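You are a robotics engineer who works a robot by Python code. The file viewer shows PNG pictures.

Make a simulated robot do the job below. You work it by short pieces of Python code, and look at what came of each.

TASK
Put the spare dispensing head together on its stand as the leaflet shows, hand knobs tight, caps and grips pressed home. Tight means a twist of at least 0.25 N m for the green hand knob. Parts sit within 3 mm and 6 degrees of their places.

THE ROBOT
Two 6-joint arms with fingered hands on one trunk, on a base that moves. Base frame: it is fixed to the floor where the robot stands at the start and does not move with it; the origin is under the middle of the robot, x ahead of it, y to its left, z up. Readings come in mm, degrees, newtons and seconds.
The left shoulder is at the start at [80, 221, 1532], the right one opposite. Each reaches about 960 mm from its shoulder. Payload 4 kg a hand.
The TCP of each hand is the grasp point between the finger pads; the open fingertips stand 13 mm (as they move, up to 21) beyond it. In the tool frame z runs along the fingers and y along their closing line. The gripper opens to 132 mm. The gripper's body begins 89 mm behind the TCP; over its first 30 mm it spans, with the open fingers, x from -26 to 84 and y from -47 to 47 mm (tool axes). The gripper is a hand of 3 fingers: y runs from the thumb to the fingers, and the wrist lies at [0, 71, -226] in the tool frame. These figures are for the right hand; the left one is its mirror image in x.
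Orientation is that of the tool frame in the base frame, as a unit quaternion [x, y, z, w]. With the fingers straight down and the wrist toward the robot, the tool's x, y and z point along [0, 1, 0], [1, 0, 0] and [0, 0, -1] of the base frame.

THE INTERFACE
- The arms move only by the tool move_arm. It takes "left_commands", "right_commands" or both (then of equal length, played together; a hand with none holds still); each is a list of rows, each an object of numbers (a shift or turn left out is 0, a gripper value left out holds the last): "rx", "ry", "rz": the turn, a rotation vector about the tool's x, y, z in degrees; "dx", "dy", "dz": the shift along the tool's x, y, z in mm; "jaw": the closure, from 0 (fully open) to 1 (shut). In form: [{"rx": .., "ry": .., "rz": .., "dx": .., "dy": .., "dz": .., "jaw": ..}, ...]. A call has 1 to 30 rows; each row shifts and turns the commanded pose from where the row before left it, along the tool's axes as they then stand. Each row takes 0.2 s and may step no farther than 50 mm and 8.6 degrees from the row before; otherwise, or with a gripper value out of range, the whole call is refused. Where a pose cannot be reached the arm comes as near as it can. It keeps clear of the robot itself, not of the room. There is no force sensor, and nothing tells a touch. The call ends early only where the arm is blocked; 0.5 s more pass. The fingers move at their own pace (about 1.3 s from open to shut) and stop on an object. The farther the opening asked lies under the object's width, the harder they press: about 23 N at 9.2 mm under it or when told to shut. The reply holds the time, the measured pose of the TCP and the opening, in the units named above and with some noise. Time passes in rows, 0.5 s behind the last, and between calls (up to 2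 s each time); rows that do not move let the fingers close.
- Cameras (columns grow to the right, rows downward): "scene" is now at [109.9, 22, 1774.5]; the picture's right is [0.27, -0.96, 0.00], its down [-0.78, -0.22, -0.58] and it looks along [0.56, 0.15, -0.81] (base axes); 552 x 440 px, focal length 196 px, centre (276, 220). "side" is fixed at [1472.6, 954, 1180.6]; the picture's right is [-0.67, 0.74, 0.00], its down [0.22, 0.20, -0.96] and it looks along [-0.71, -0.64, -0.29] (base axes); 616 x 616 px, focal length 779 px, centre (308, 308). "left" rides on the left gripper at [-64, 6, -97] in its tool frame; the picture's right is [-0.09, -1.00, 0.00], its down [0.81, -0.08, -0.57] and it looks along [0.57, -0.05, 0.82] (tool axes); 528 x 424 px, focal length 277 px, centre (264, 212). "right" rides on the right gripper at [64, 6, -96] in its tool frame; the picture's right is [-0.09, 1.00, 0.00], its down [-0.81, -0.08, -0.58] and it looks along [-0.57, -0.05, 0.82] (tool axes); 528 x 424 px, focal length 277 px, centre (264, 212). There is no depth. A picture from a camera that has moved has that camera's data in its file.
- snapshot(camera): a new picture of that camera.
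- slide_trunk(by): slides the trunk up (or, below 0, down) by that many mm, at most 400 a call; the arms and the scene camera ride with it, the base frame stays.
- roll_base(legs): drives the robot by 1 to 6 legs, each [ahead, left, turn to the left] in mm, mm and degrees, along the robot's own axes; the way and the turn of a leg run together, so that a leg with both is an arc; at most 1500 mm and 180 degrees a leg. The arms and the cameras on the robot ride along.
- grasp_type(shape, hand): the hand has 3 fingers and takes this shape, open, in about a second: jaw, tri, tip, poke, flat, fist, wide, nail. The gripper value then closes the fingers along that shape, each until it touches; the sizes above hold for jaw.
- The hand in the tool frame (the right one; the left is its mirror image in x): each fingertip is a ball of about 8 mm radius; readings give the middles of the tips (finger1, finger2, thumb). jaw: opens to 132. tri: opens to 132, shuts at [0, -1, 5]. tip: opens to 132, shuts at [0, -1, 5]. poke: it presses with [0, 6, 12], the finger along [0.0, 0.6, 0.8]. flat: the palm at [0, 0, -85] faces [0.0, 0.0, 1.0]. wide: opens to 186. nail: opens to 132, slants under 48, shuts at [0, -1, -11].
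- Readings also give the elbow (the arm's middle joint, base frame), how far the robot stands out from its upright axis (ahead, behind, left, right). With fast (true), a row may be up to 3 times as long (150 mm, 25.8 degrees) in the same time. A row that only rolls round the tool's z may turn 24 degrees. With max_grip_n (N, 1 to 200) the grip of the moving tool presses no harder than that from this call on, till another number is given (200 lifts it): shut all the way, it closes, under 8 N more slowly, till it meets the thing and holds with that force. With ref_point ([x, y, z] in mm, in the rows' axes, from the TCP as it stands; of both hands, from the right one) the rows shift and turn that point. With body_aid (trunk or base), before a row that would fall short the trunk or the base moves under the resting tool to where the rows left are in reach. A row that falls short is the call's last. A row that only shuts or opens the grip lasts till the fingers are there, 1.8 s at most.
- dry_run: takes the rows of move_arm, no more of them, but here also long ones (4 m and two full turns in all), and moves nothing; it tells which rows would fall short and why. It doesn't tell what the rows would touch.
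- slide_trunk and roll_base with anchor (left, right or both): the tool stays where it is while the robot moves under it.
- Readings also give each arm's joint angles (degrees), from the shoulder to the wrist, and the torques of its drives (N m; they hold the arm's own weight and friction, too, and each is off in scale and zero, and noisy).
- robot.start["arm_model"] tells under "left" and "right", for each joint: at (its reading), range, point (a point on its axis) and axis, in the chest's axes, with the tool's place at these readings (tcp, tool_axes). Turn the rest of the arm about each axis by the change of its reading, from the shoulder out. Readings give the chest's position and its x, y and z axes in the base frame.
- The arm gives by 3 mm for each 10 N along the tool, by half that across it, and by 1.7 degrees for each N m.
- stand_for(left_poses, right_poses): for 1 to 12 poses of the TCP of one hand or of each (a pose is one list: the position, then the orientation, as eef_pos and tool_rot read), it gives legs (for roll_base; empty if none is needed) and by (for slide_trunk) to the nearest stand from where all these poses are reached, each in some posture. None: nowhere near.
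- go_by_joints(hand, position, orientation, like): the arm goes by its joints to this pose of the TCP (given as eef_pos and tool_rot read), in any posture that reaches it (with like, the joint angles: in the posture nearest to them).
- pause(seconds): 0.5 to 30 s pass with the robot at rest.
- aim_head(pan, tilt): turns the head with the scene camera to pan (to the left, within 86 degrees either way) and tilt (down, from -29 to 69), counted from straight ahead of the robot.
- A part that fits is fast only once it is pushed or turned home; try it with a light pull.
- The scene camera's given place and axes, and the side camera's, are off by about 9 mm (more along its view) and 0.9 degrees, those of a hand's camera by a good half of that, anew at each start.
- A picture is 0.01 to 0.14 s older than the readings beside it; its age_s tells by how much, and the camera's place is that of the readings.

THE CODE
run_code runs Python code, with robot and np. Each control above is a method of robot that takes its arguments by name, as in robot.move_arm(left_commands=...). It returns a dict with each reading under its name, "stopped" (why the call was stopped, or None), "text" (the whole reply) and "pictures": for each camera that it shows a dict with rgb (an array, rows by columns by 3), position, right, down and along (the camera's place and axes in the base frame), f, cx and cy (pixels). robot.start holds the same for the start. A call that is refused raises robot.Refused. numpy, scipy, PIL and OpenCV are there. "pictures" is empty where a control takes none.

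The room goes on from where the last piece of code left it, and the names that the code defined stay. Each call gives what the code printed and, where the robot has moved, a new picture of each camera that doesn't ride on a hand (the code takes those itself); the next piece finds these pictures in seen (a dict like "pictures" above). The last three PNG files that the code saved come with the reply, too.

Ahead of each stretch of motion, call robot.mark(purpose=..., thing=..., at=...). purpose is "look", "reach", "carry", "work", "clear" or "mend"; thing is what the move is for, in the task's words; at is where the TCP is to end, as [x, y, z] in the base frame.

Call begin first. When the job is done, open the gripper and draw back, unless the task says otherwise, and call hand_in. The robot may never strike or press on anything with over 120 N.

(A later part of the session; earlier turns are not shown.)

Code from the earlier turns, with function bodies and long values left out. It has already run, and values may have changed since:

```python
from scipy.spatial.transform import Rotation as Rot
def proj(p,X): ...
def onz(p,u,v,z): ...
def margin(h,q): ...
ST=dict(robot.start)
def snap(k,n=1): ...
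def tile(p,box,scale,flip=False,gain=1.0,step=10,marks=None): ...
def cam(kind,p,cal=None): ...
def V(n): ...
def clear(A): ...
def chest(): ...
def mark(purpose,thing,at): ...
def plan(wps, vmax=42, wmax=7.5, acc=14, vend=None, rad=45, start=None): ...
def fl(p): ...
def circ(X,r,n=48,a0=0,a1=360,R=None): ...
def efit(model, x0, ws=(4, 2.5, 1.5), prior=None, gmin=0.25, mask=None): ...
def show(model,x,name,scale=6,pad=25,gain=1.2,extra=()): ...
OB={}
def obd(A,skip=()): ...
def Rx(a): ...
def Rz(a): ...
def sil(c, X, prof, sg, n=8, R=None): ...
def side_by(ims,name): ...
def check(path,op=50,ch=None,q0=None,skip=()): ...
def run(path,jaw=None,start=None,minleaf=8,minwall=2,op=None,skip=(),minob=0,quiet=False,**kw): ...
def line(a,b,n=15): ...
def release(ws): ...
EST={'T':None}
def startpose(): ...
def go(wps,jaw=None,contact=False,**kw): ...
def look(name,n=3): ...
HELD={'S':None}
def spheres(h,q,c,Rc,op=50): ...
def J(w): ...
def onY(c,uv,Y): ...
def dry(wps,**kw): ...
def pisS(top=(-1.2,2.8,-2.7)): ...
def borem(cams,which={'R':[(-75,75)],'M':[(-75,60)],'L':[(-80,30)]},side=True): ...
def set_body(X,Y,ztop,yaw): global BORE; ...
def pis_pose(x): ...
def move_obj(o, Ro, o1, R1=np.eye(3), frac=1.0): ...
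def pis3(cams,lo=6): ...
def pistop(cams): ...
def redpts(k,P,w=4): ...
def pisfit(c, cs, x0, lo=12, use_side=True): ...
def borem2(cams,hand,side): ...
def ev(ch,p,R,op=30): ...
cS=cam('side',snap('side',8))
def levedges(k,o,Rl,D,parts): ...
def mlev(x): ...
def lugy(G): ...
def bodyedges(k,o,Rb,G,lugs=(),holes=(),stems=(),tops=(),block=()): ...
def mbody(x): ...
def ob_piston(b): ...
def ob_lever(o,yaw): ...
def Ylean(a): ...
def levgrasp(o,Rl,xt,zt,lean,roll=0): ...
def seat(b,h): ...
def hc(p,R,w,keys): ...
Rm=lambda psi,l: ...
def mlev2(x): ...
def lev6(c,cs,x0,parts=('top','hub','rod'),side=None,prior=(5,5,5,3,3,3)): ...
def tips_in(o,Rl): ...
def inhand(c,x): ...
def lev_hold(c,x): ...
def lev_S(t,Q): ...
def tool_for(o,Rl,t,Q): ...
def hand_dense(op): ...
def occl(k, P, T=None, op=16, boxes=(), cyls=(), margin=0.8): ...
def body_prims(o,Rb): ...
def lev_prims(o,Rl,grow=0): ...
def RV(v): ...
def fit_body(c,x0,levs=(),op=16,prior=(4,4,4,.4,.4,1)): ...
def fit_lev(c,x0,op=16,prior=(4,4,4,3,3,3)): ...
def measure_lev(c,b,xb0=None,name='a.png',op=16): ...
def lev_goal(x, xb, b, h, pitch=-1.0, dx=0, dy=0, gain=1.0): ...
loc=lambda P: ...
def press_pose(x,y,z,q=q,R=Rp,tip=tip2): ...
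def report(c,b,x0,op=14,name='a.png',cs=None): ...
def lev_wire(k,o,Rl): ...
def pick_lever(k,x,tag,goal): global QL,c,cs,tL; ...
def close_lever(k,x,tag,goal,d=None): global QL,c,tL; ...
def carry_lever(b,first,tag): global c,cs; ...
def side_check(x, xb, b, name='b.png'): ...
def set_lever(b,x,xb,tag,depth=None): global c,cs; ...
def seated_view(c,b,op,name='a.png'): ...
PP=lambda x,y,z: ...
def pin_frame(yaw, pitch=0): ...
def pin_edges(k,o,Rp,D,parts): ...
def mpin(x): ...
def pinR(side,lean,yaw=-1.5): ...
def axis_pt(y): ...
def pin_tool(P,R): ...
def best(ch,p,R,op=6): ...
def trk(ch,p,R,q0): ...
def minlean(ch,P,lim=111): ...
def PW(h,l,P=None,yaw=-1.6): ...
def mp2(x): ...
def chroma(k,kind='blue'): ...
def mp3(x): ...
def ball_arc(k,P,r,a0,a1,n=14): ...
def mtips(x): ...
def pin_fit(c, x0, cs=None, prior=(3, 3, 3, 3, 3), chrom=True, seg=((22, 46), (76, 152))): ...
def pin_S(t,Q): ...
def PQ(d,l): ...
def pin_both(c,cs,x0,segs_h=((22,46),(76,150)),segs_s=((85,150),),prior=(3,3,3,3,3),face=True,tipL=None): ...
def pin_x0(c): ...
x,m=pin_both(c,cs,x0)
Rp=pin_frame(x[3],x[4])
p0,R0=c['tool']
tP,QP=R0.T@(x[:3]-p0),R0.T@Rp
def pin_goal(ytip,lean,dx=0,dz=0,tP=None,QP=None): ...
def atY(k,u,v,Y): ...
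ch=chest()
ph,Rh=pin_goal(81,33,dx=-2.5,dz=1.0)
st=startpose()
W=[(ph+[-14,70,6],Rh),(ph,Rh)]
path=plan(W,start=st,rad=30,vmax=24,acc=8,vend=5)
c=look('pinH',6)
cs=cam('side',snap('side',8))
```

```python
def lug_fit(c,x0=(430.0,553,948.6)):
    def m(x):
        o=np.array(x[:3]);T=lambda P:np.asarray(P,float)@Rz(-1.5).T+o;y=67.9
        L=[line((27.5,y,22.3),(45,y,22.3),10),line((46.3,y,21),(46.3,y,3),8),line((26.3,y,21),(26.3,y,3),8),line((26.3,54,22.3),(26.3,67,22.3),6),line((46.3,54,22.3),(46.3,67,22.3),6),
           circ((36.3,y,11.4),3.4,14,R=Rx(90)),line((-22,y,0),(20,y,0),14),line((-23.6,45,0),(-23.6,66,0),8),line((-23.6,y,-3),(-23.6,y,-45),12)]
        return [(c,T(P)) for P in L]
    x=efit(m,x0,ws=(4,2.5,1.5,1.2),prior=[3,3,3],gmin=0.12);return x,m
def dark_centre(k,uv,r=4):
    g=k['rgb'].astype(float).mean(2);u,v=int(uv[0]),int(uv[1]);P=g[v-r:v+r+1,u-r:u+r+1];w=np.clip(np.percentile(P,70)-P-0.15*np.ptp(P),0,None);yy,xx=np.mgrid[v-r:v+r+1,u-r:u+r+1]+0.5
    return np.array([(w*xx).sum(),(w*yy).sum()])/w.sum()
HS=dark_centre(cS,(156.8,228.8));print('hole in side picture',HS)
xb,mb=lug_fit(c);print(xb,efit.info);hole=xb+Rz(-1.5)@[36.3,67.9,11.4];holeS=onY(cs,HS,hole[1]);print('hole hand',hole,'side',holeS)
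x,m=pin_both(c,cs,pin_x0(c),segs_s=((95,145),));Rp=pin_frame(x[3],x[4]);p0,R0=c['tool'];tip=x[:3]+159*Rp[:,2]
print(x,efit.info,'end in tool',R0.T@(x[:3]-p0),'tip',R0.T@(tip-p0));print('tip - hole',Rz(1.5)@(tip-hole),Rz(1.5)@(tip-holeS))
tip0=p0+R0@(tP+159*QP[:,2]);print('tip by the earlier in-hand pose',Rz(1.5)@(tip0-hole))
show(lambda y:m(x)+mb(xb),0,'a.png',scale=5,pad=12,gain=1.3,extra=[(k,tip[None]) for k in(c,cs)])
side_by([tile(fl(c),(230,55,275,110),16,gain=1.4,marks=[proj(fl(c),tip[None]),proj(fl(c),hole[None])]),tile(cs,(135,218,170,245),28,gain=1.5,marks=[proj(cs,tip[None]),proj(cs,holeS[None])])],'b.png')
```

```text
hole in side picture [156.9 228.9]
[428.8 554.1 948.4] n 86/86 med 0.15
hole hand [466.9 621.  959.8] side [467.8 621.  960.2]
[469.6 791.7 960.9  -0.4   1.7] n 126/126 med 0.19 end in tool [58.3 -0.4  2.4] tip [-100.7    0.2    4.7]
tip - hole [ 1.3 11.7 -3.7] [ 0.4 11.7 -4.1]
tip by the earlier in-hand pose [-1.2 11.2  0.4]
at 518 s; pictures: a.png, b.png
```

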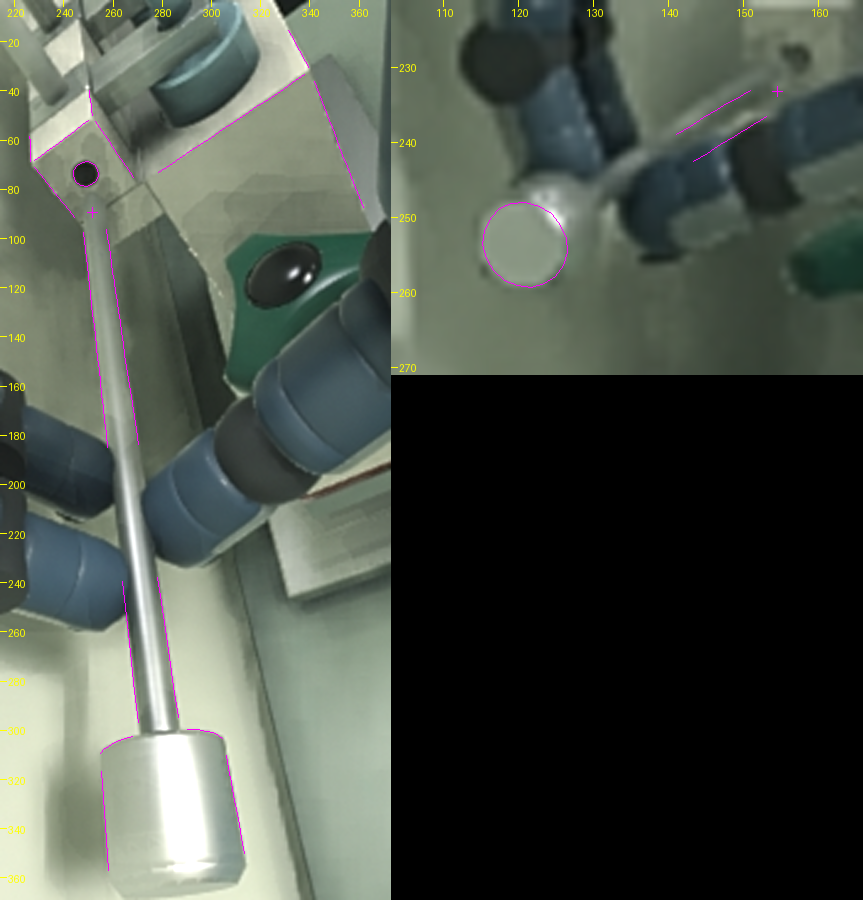

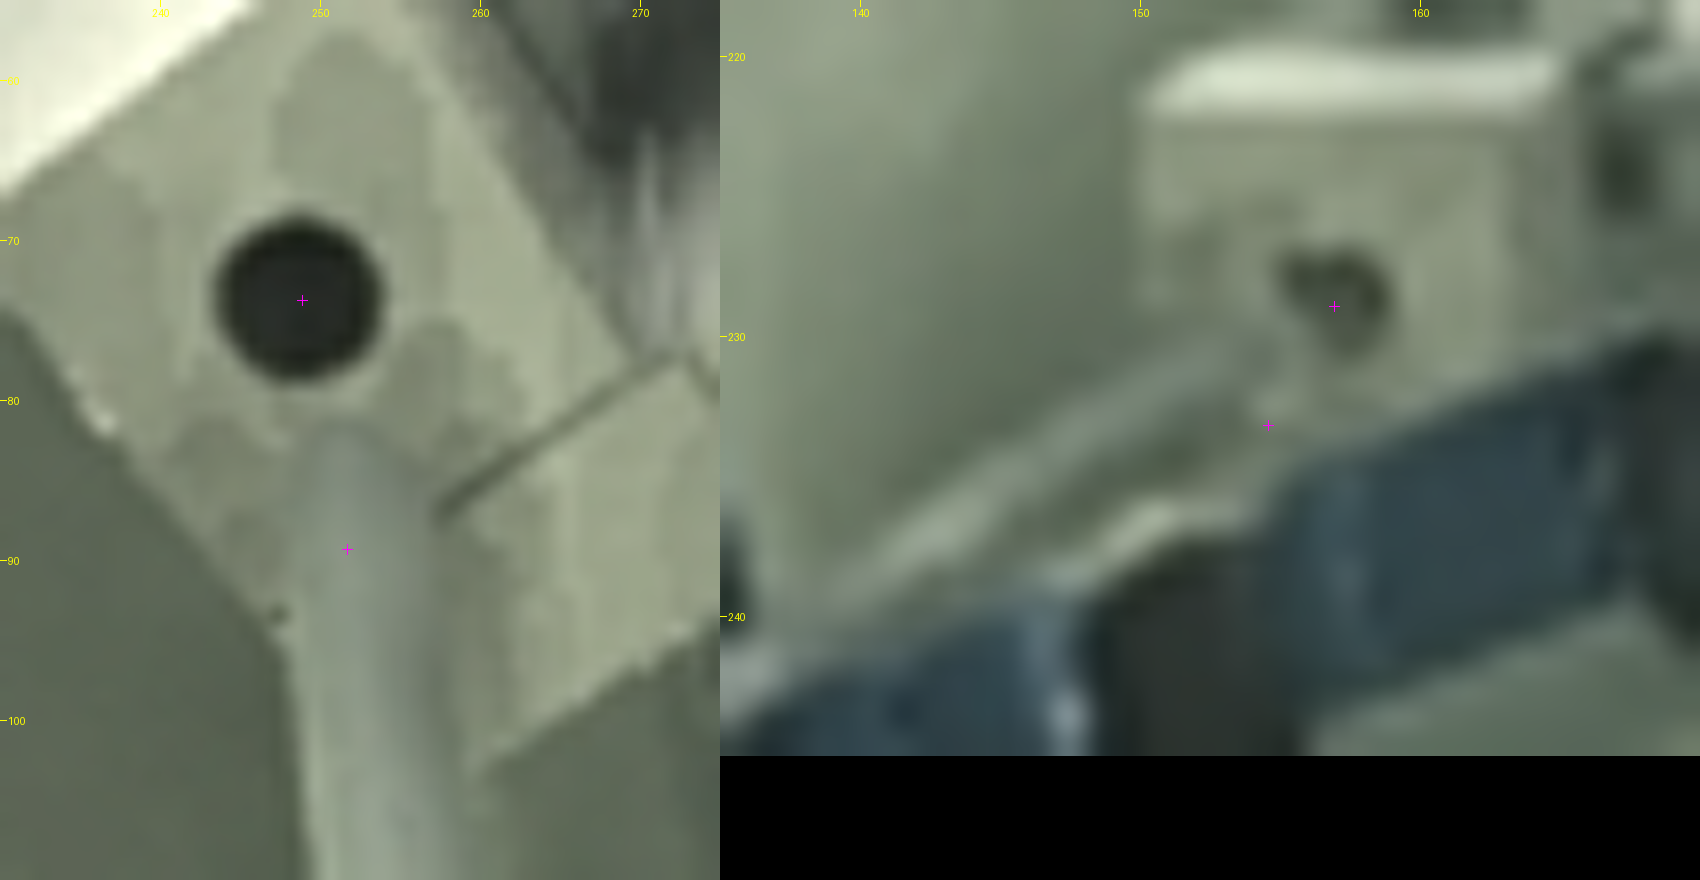

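```python
def pin_overlay(c,cs,dS,name='b.png',box=(110,218,170,265),sc=20):
    p0,R0=c['tool'];o=p0+R0@tP;Rp=R0@QP;prof=[((20,2.95),(153,2.95)),((153,2.95),(159,1.2))]
    Lh=[proj(fl(c),sil(c,o,pr,s,R=Rp)) for s in(-1,1) for pr in prof]
    Ls=[proj(cs,sil(cs,o+dS,pr,s,R=Rp)) for s in(-1,1) for pr in prof]+[proj(cs,circ(o+dS,7.4,R=Rp))]
    side_by([tile(fl(c),(230,55,275,125),13,gain=1.4,marks=Lh),tile(cs,box,sc,gain=1.5,marks=Ls)],name)
pin_overlay(c,cs,holeS-hole)
```

```text
at 518 s; pictures: b.png
```

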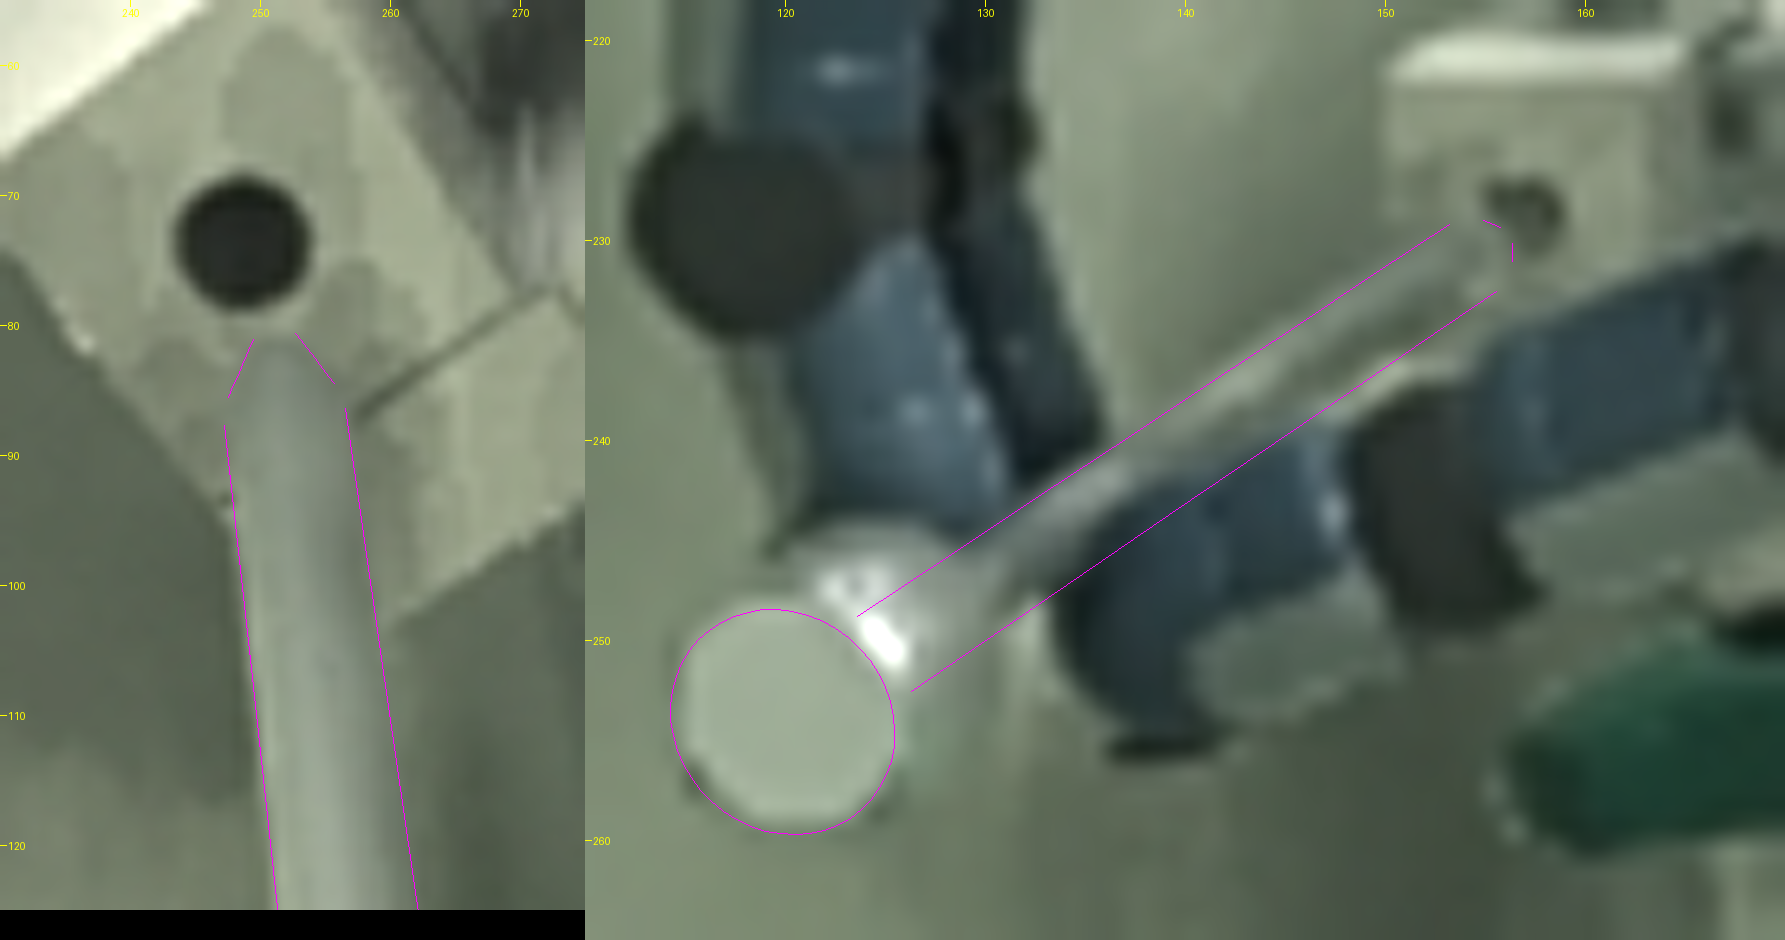

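```python
p0,R0=startpose();print(Rz(1.5)@(R0@QP)[:,2]*57.3)
d=Rz(-1.5)@np.array([1.25,-9.2,-0.5])
r=go([(p0+d,R0)],vmax=4,acc=3,op=3,skip=('body',))
c=look('pinI',6); cs=cam('side',snap('side',8))
xb,mb=lug_fit(c,xb);print(xb,efit.info);hole=xb+Rz(-1.5)@[36.3,67.9,11.4];holeS=onY(cs,HS,hole[1]);print('hole hand',hole,'side',holeS)
p0,R0=c['tool'];print('tip - hole',Rz(1.5)@(p0+R0@(tP+159*QP[:,2])-hole))
pin_overlay(c,cs,holeS-hole)
side_by([tile(fl(c),(230,55,275,125),13,gain=1.4),tile(cs,(110,218,170,265),20,gain=1.5)],'a.png')
```

```text
[ -0.  -57.3   0.2]
{'n': 3, 'err': 0.0, 'margin': 11, 'wall': 8, 'leaf': 43, 'q': array([  80.,   26.,   71.,    1., -104.,   -4.]), 'near': {}}
tcp [468.  724.9 961.5] yaw/tilt/roll [-1.7 33.1  0.4] w 2.3 tips [[11.1, 8.0, 5.5], [-11.5, 8.5, 5.4], [0.0, -9.3, 3.6]] err [-0.6  0.8  0.1] [-0.1 -0.   0.1]
sensed - aim [-0.5  0.1 -0. ]
[429.4 553.6 948.6] n 86/86 med 0.16
hole hand [467.5 620.6 960. ] side [468.  620.6 960.1]
tip - hole [-0.9  2.4 -0.3]
at 519 s; pictures: scene, side, b.png, a.png
```

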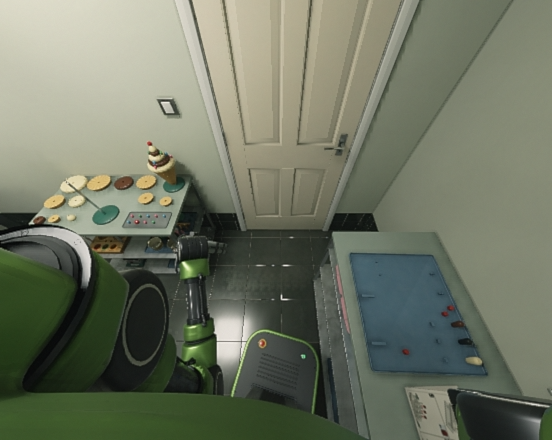

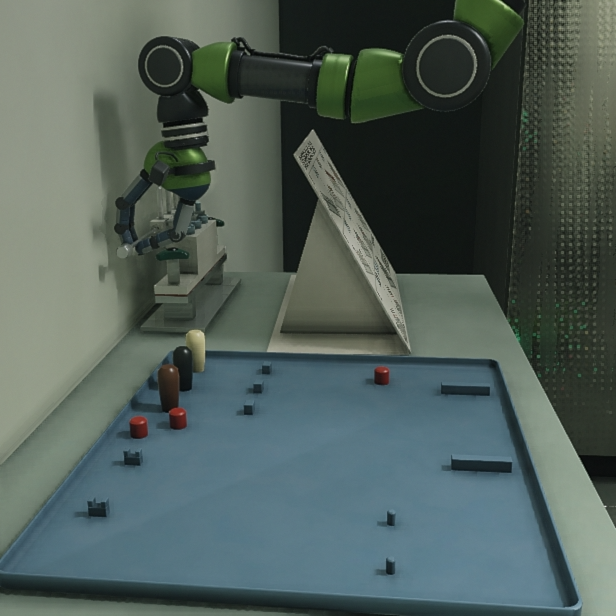

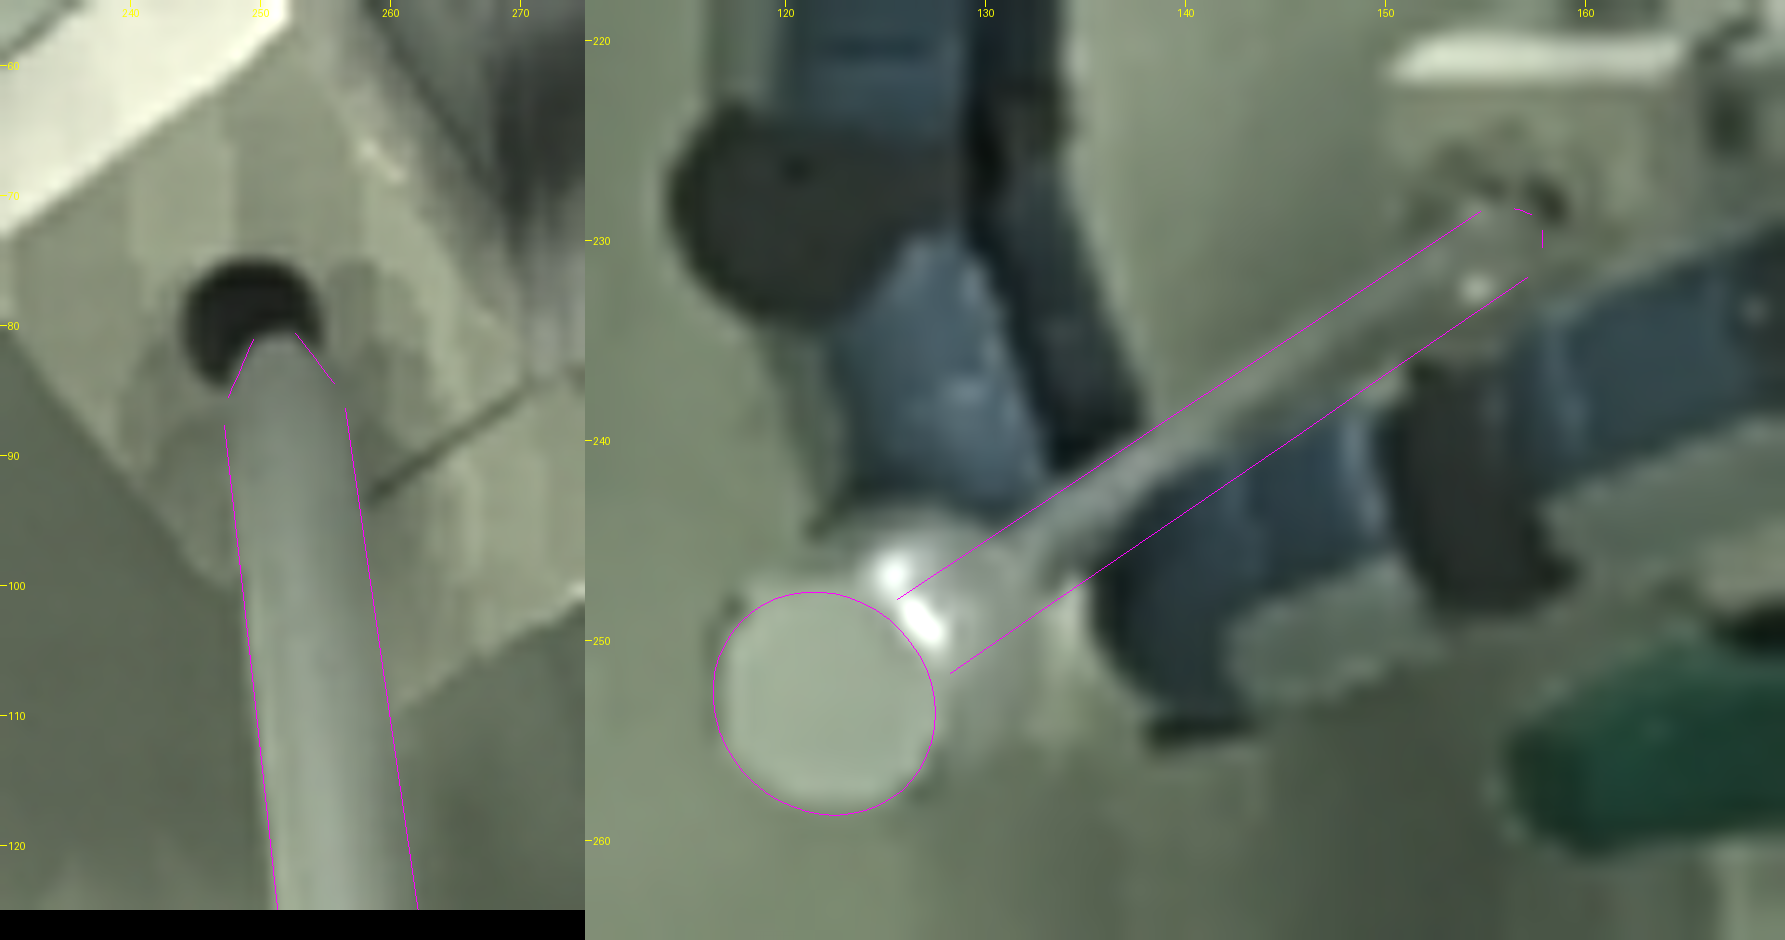

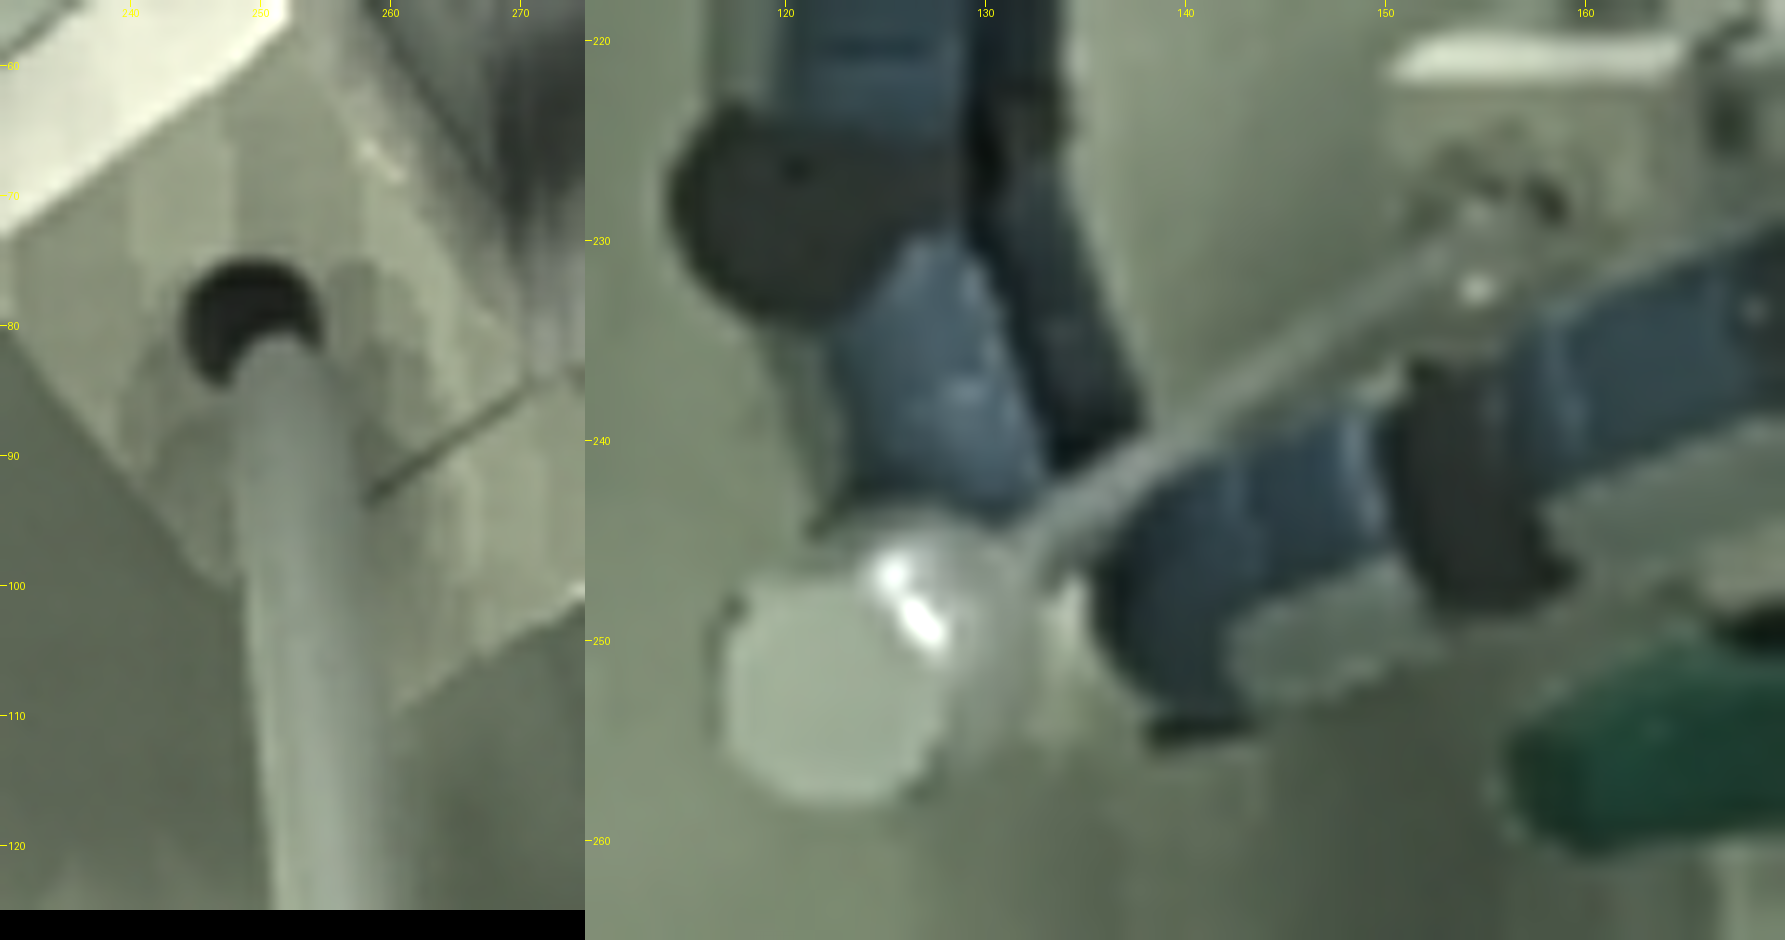

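```python
p0,R0=startpose();B=Rz(-1.5);HELD['S']=None
mark('work','pin',p0+B@[0,-75,0])
path=[(p0+B@np.array(v),R0) for v in((0.7,-1,0.2),(0.9,-4,0.3),(0.9,-10,0.3),(0.9,-17,0.3),(0.9,-23,0.3),(0.9,-28,0.3),(0.9,-30.5,0.3))]
r=run(path,None,start=(p0,R0),op=3,minob=-1);EST['T']=None;print(ST['right_joint torques'])
c=look('pinJ',4); cs=cam('side',snap('side',6))
side_by([tile(fl(V('pinI')),(190,0,340,380),2.4,gain=1.3,step=20),tile(fl(c),(190,0,340,380),2.4,gain=1.3,step=20),tile(cs,(110,195,200,275),11,gain=1.4)],'a.png')
```

```text
{'n': 7, 'err': 0.0, 'margin': 11, 'wall': 8, 'leaf': 44, 'q': array([  84.,   26.,   71.,    0., -104.,   -8.]), 'near': {'kL': 5.0}}
tcp [468.1 693.5 962. ] yaw/tilt/roll [-1.7 33.1  0.4] w 2.9 tips [[12.0, 5.7, 3.8], [-11.6, 6.0, 3.6], [0.0, -8.6, 3.1]] err [-0.2 -0.2  0.3] [-0.1  0.   0.1]
[0.64, 19.52, -0.14, 7.33, 0.05, 0.23, 0.09]
at 521 s; pictures: scene, side, a.png
```

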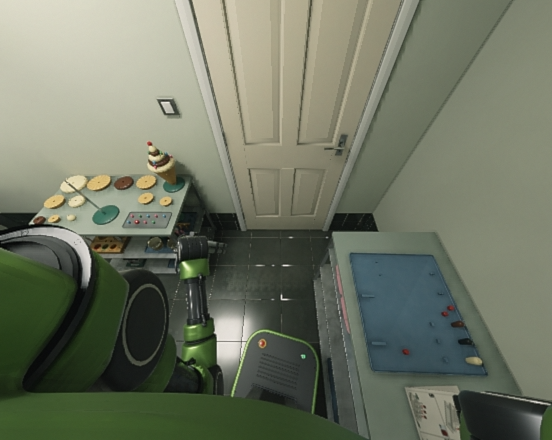

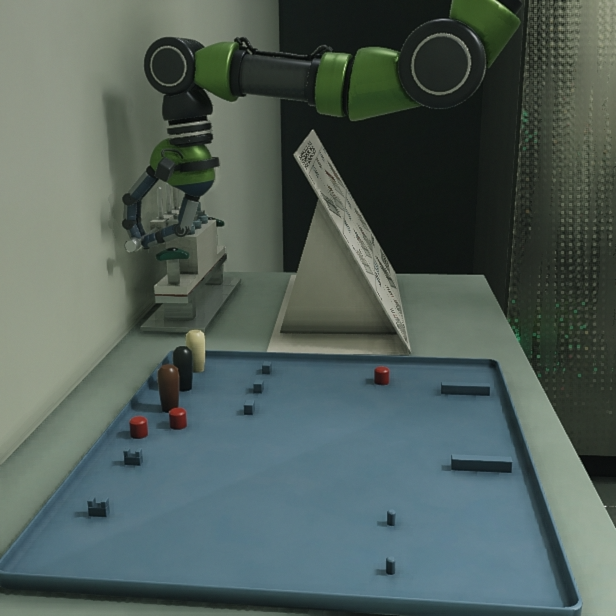

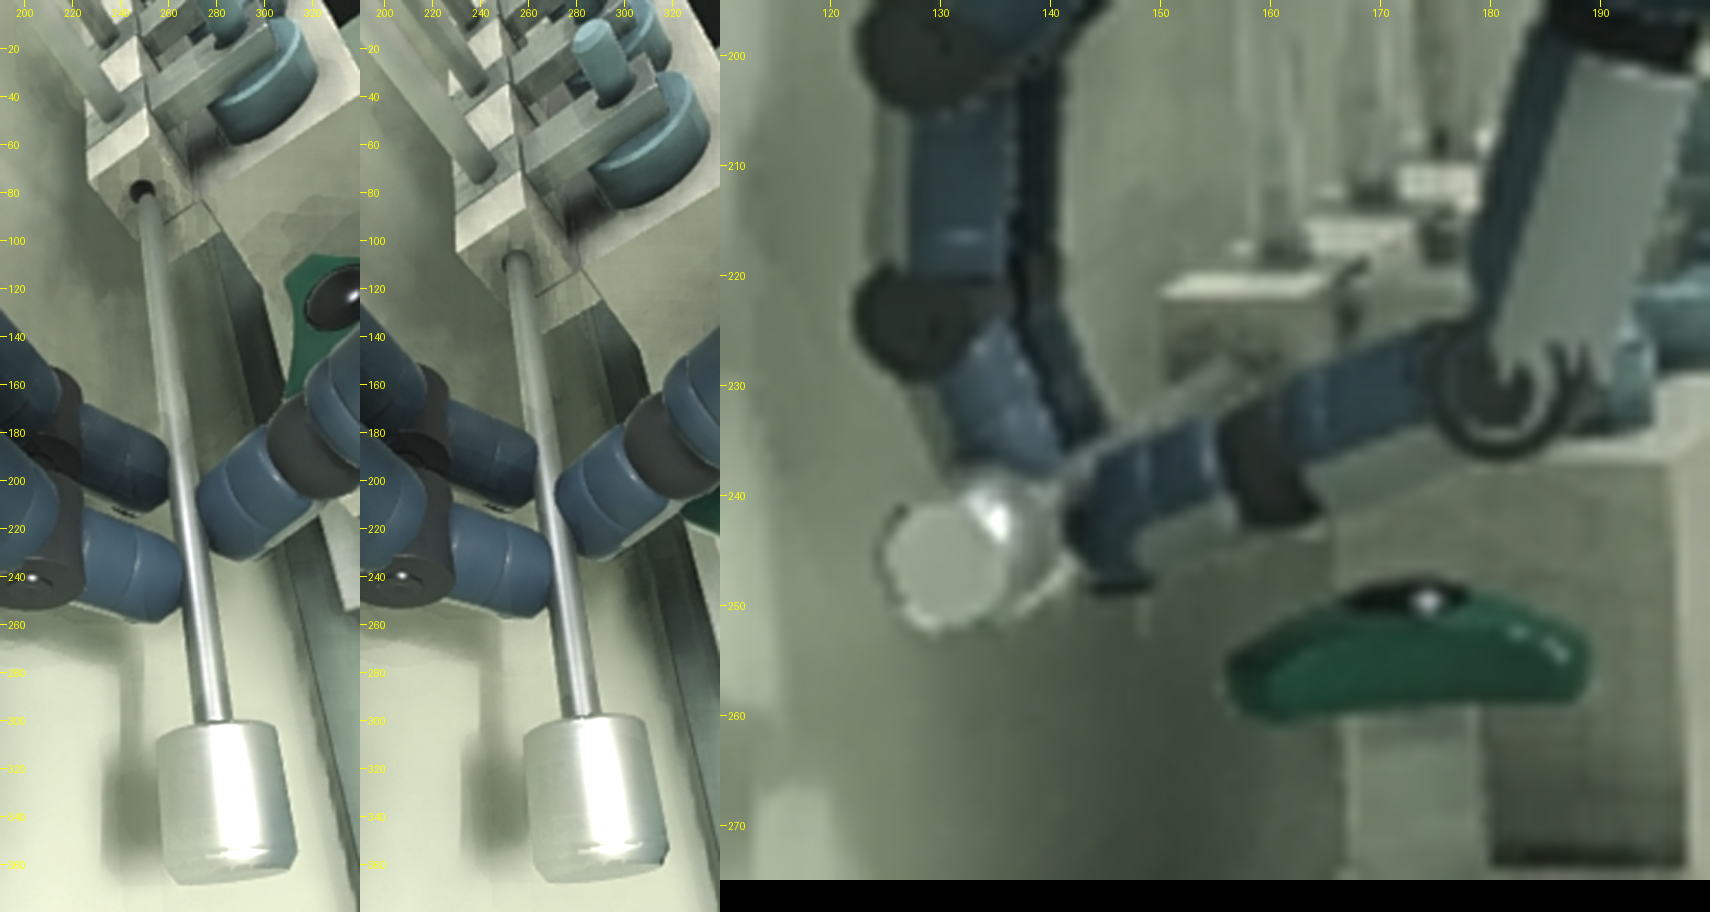

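```python
p0,R0=startpose()
path=[(p0+B@np.array([-0.3,-v,0]),R0) for v in(3,9,17,25,33,40,44)]
r=run(path,None,start=(p0,R0),op=3,minob=-1.5);EST['T']=None;print(ST['right_joint torques'])
c=look('pinK',4); cs=cam('side',snap('side',6))
side_by([tile(fl(V('pinJ')),(190,0,340,380),2.4,gain=1.3,step=20),tile(fl(c),(190,0,340,380),2.4,gain=1.3,step=20),tile(cs,(120,190,210,270),11,gain=1.4)],'a.png')
```

```text
{'n': 7, 'err': 0.0, 'margin': 11, 'wall': 8, 'leaf': 45, 'q': array([  88.,   27.,   69.,   -0., -103.,  -12.]), 'near': {'body': 8.9, 'kL': 1.5}}
tcp [469.2 649.3 960.6] yaw/tilt/roll [-1.7 33.1  0.4] w 3.1 tips [[12.0, 5.7, 3.8], [-12.7, 6.5, 4.2], [0.0, -8.6, 3.1]] err [ 2.5  0.1 -1.4] [-0.1 -0.   0. ]
[1.57, 18.64, -0.14, 6.84, -0.31, -0.2, 0.21]
at 523 s; pictures: scene, side, a.png
```

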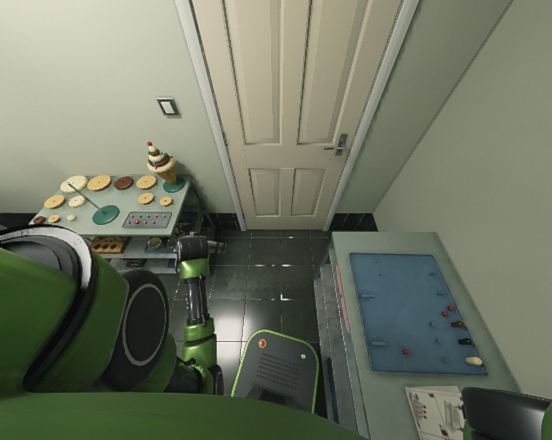

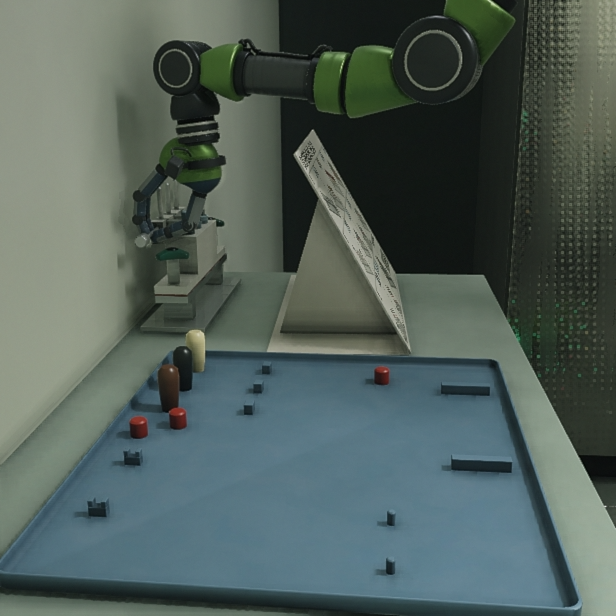

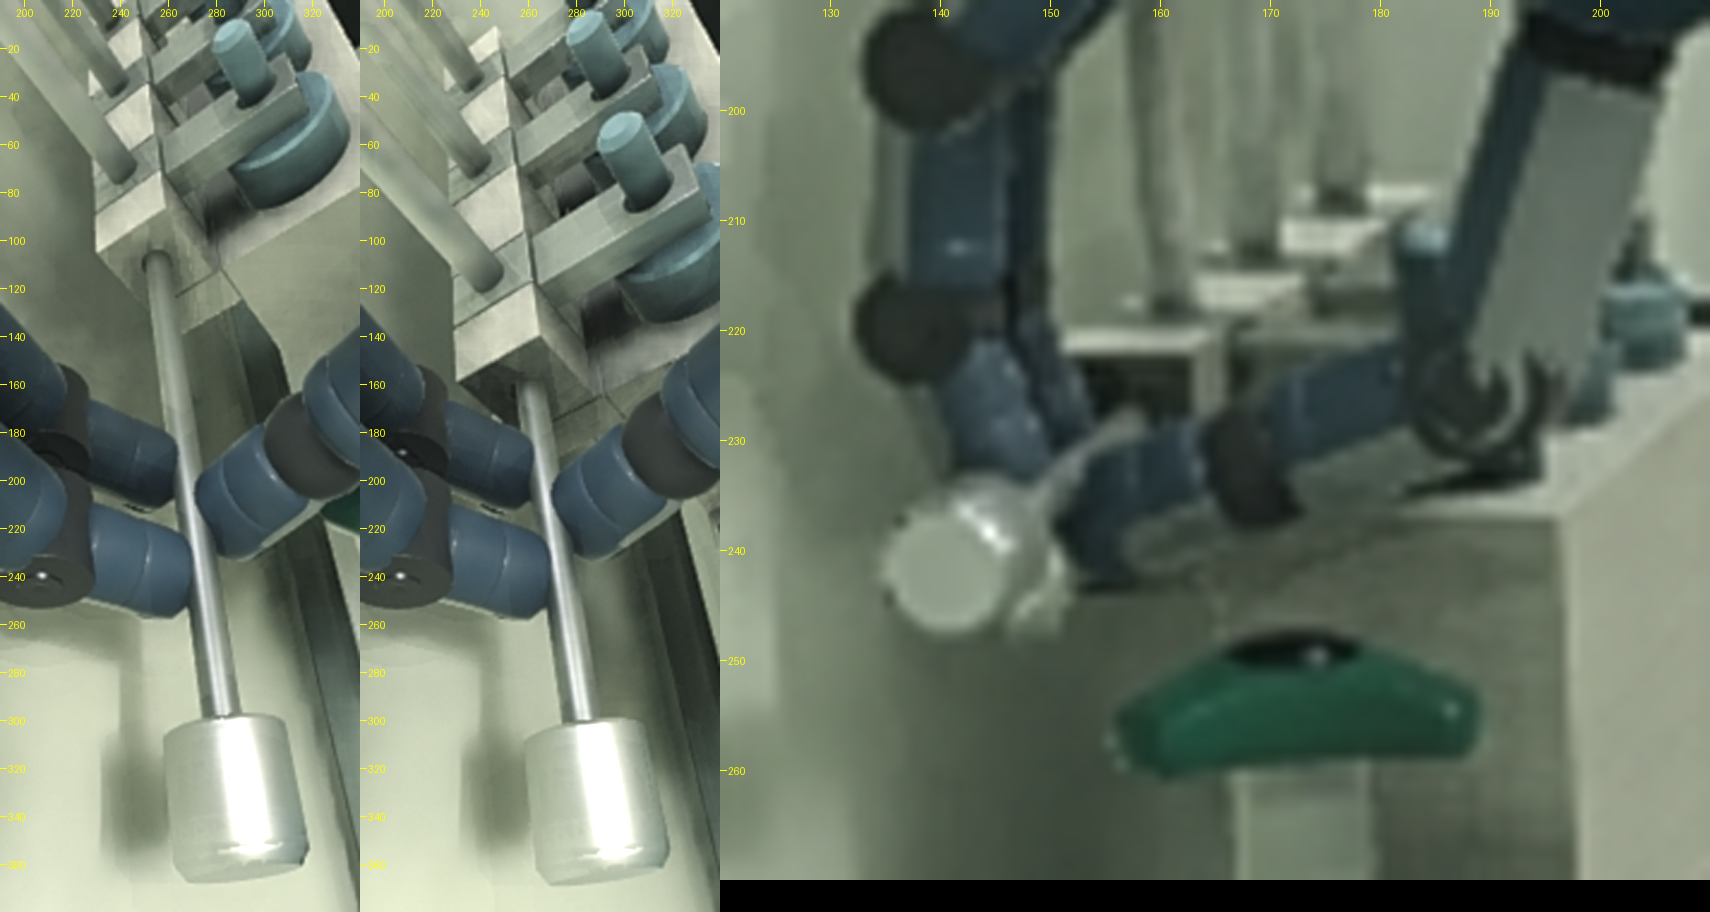

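```python
OB['kL']=[('c',432.5,674,26,925,937),('c',432.5,674,17,925,941),('c',432.5,674,10,890,944.2)]
p0,R0=startpose()
xb,mb=lug_fit(c,xb);print(xb,efit.info)
AX=lambda y:np.array([429.9,553.4,948.6])+B@np.array([36.3,y,11.4])
x,m=pin_both(c,cs,pin_x0(c),segs_h=((22,46),),segs_s=(),prior=(3,3,3,.5,.5));print(x,efit.info,'head end in body frame',B.T@(x[:3]-AX(0)),'tcp',B.T@(p0-AX(0)))
tipB=np.array([-11.8,8.3,4.6])
def push_pose(y,lean=29,oy=3.0,oz=-1.0):
    R=pinR(0,lean);return AX(y)+R@np.array([0,oy,oz])-R@tipB,R
ch=chest()
for lean,oy,oz in ((33,3.5,-1),(30,3,-1),(28,3,-1),(26,2,-1.5)):
    s=''
    for y in (167,140,120,105,93):
        p,R=push_pose(y,lean,oy,oz);q,e=trk(ch,p,R,[80,28,65,0,-100,-5]);A=spheres('right',q,*ch,1);d=obd(A);cl=clear(A)
        s+=' | y%d m%d w%.0f l%.0f kn%.1f b%.0f'%(y,margin('right',q),cl[0],cl[1],d['kL'],min(d['body'],d['lvL'],d['pL']))
    print(lean,s)
```

```text
[432.  549.8 945.6] n 80/86 med 0.32
[468.8 707.4 958.5  -0.1  -0.3] n 60/60 med 0.16 head end in body frame [ -1.4 155.   -1.5] tcp [-0.4 96.6  0.2]
33  | y167 m10 w13 l44 kn28.5 b65 | y140 m10 w13 l44 kn11.3 b54 | y120 m10 w14 l45 kn3.8 b44 | y105 m11 w14 l45 kn3.2 b29 | y93 m11 w14 l46 kn5.1 b17
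30  | y167 m8 w11 l44 kn29.3 b66 | y140 m8 w11 l45 kn12.0 b55 | y120 m8 w11 l45 kn5.3 b43 | y105 m8 w11 l46 kn3.9 b29 | y93 m9 w11 l47 kn6.4 b17
28  | y167 m6 w9 l46 kn29.9 b66 | y140 m6 w9 l46 kn12.8 b55 | y120 m7 w9 l47 kn6.0 b43 | y105 m7 w9 l48 kn4.7 b29 | y93 m7 w9 l48 kn7.5 b17
26  | y167 m5 w8 l47 kn30.4 b67 | y140 m5 w8 l48 kn13.3 b56 | y120 m5 w8 l49 kn6.4 b43 | y105 m6 w9 l50 kn5.2 b29 | y93 m6 w9 l51 kn8.1 b17
at 523 s; pictures: none, as the robot has not moved
```

```python
p0,R0=startpose();up=-R0[:,2]
mark('clear','pin',p0+22*up)
release([10])
pp,Rp_=push_pose(169,30)
W=[(p0+23*up+B@[0,2,0],R0),(pp+26*up+B@[0,2,0],Rp_),(pp,Rp_)]
OB['pinS']=[('b',*AX(103)[:2],3,35,-1.5,957,963),('b',*AX(146.2)[:2],8.9,8.8,-1.5,950.5,968.5)]
path=plan(W,start=(p0,R0),rad=9,vmax=22,acc=9,vend=5);print(check(path[2:],6))
mark('reach','pin',pp)
r=go(W,jaw=lambda n:[J(10)]*4+[J(1)]*(n-4),rad=9,vmax=22,acc=9,vend=5,op=6,minob=-1.5)
c=look('pinL',4); cs=cam('side',snap('side',6))
side_by([tile(fl(c),(190,20,340,300),3.2,gain=1.3,step=20),tile(cs,(110,195,200,275),11,gain=1.4)],'a.png')
```

```text
open: tcp [468.6 649.2 960.1] yaw/tilt/roll [-1.7 33.1  0.4] w 7.8 tips [[12.1, 12.8, 5.5], [-12.1, 13.2, 6.4], [0.2, -14.5, 3.8]]
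{'n': 7, 'err': 0.0, 'margin': 4, 'wall': 10, 'leaf': 44, 'q': array([  79.,   27.,   70.,   -0., -107.,   -2.]), 'near': {'pinS': 5.5}}
{'n': 9, 'err': 0.0, 'margin': 4, 'wall': 10, 'leaf': 44, 'q': array([  79.,   27.,   70.,   -0., -107.,   -2.]), 'near': {'body': 10.1, 'pinS': -1.0}}
tcp [462.2 734.7 962.2] yaw/tilt/roll [-1.6 29.9 -0.6] w 0.0 tips [[12.0, 4.2, 4.4], [-12.2, 3.5, 3.3], [0.3, -3.6, 3.4]] err [-1.4  1.3  0. ] [ 0.2  0.1 -0. ]
sensed - aim [-1.   0.7  1.2]
at 527 s; pictures: scene, side, a.png
```

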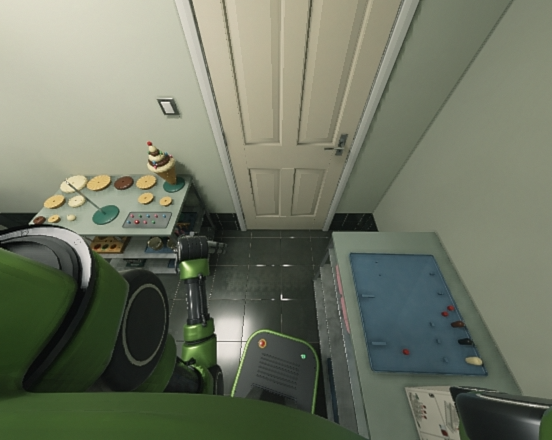

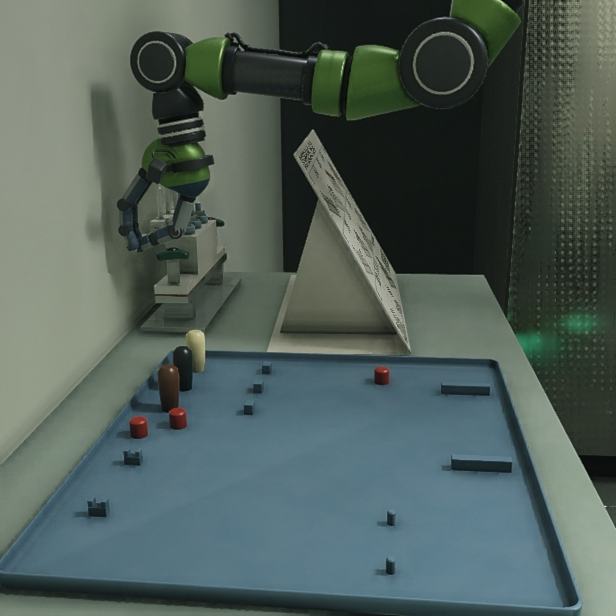

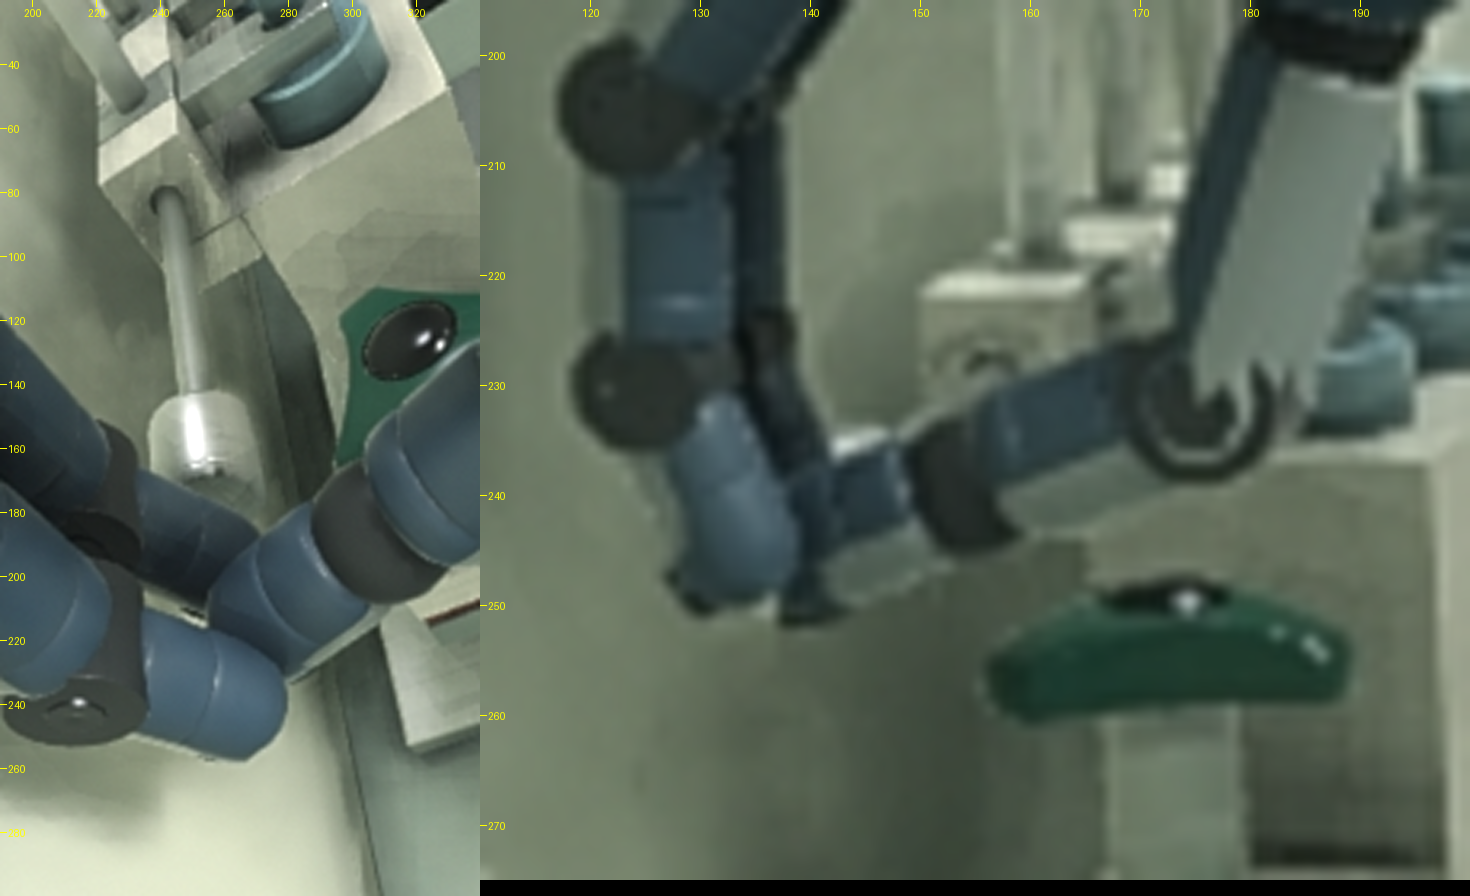

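```python
p0,R0=startpose();tipB=np.array([-12.1,3.7,3.6]);print('finger in body frame',B.T@(p0+R0@tipB-AX(0)))
OB.pop('pinS')
def push_pose(y,dx=0,dz=0.3):
    return AX(y)+B@[dx,0,dz]-R0@tipB,R0
for y in (120,105,93):
    p,R=push_pose(y);print(hc(p,R,-8,('kL',)),hc(p,R,-8,('body','lvL','pL')))
mark('work','pin',push_pose(92)[0])
r=go([push_pose(164,-0.5,-0.3),push_pose(117,0,0.3)],vmax=8,acc=4,rad=3,op=0,contact=True,minob=-1);print(ST['right_joint torques'])
c=look('pinM',4); cs=cam('side',snap('side',6))
side_by([tile(fl(c),(190,20,360,300),3.2,gain=1.3,step=20),tile(cs,(125,195,215,275),11,gain=1.4)],'a.png')
```

```text
finger in body frame [ -3.  169.1   1.6]
(np.float64(6.6), 'kL', 10, 110) (np.float64(43.3), 'body', 10, 110)
(np.float64(5.9), 'kL', 10, 110) (np.float64(28.4), 'body', 10, 110)
(np.float64(7.8), 'kL', 10, 110) (np.float64(16.6), 'body', 10, 110)
{'n': 8, 'err': 0.0, 'margin': 8, 'wall': 9, 'leaf': 44, 'q': array([  84.,   28.,   68.,   -1., -106.,   -8.]), 'near': {'kL': 4.7}}
tcp [461.5 683.7 963.2] yaw/tilt/roll [-1.6 29.9 -0.6] w 0.0 tips [[12.0, 4.2, 4.4], [-12.2, 3.5, 3.3], [0.8, -3.2, 3.4]] err [-3.   2.1  1.6] [ 0.1  0.1 -0. ]
sensed - aim [-2.4  2.   1.9]
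[0.67, 18.48, 0.07, 7.45, -0.04, 0.04, 0.09]
at 529 s; pictures: scene, side, a.png
```

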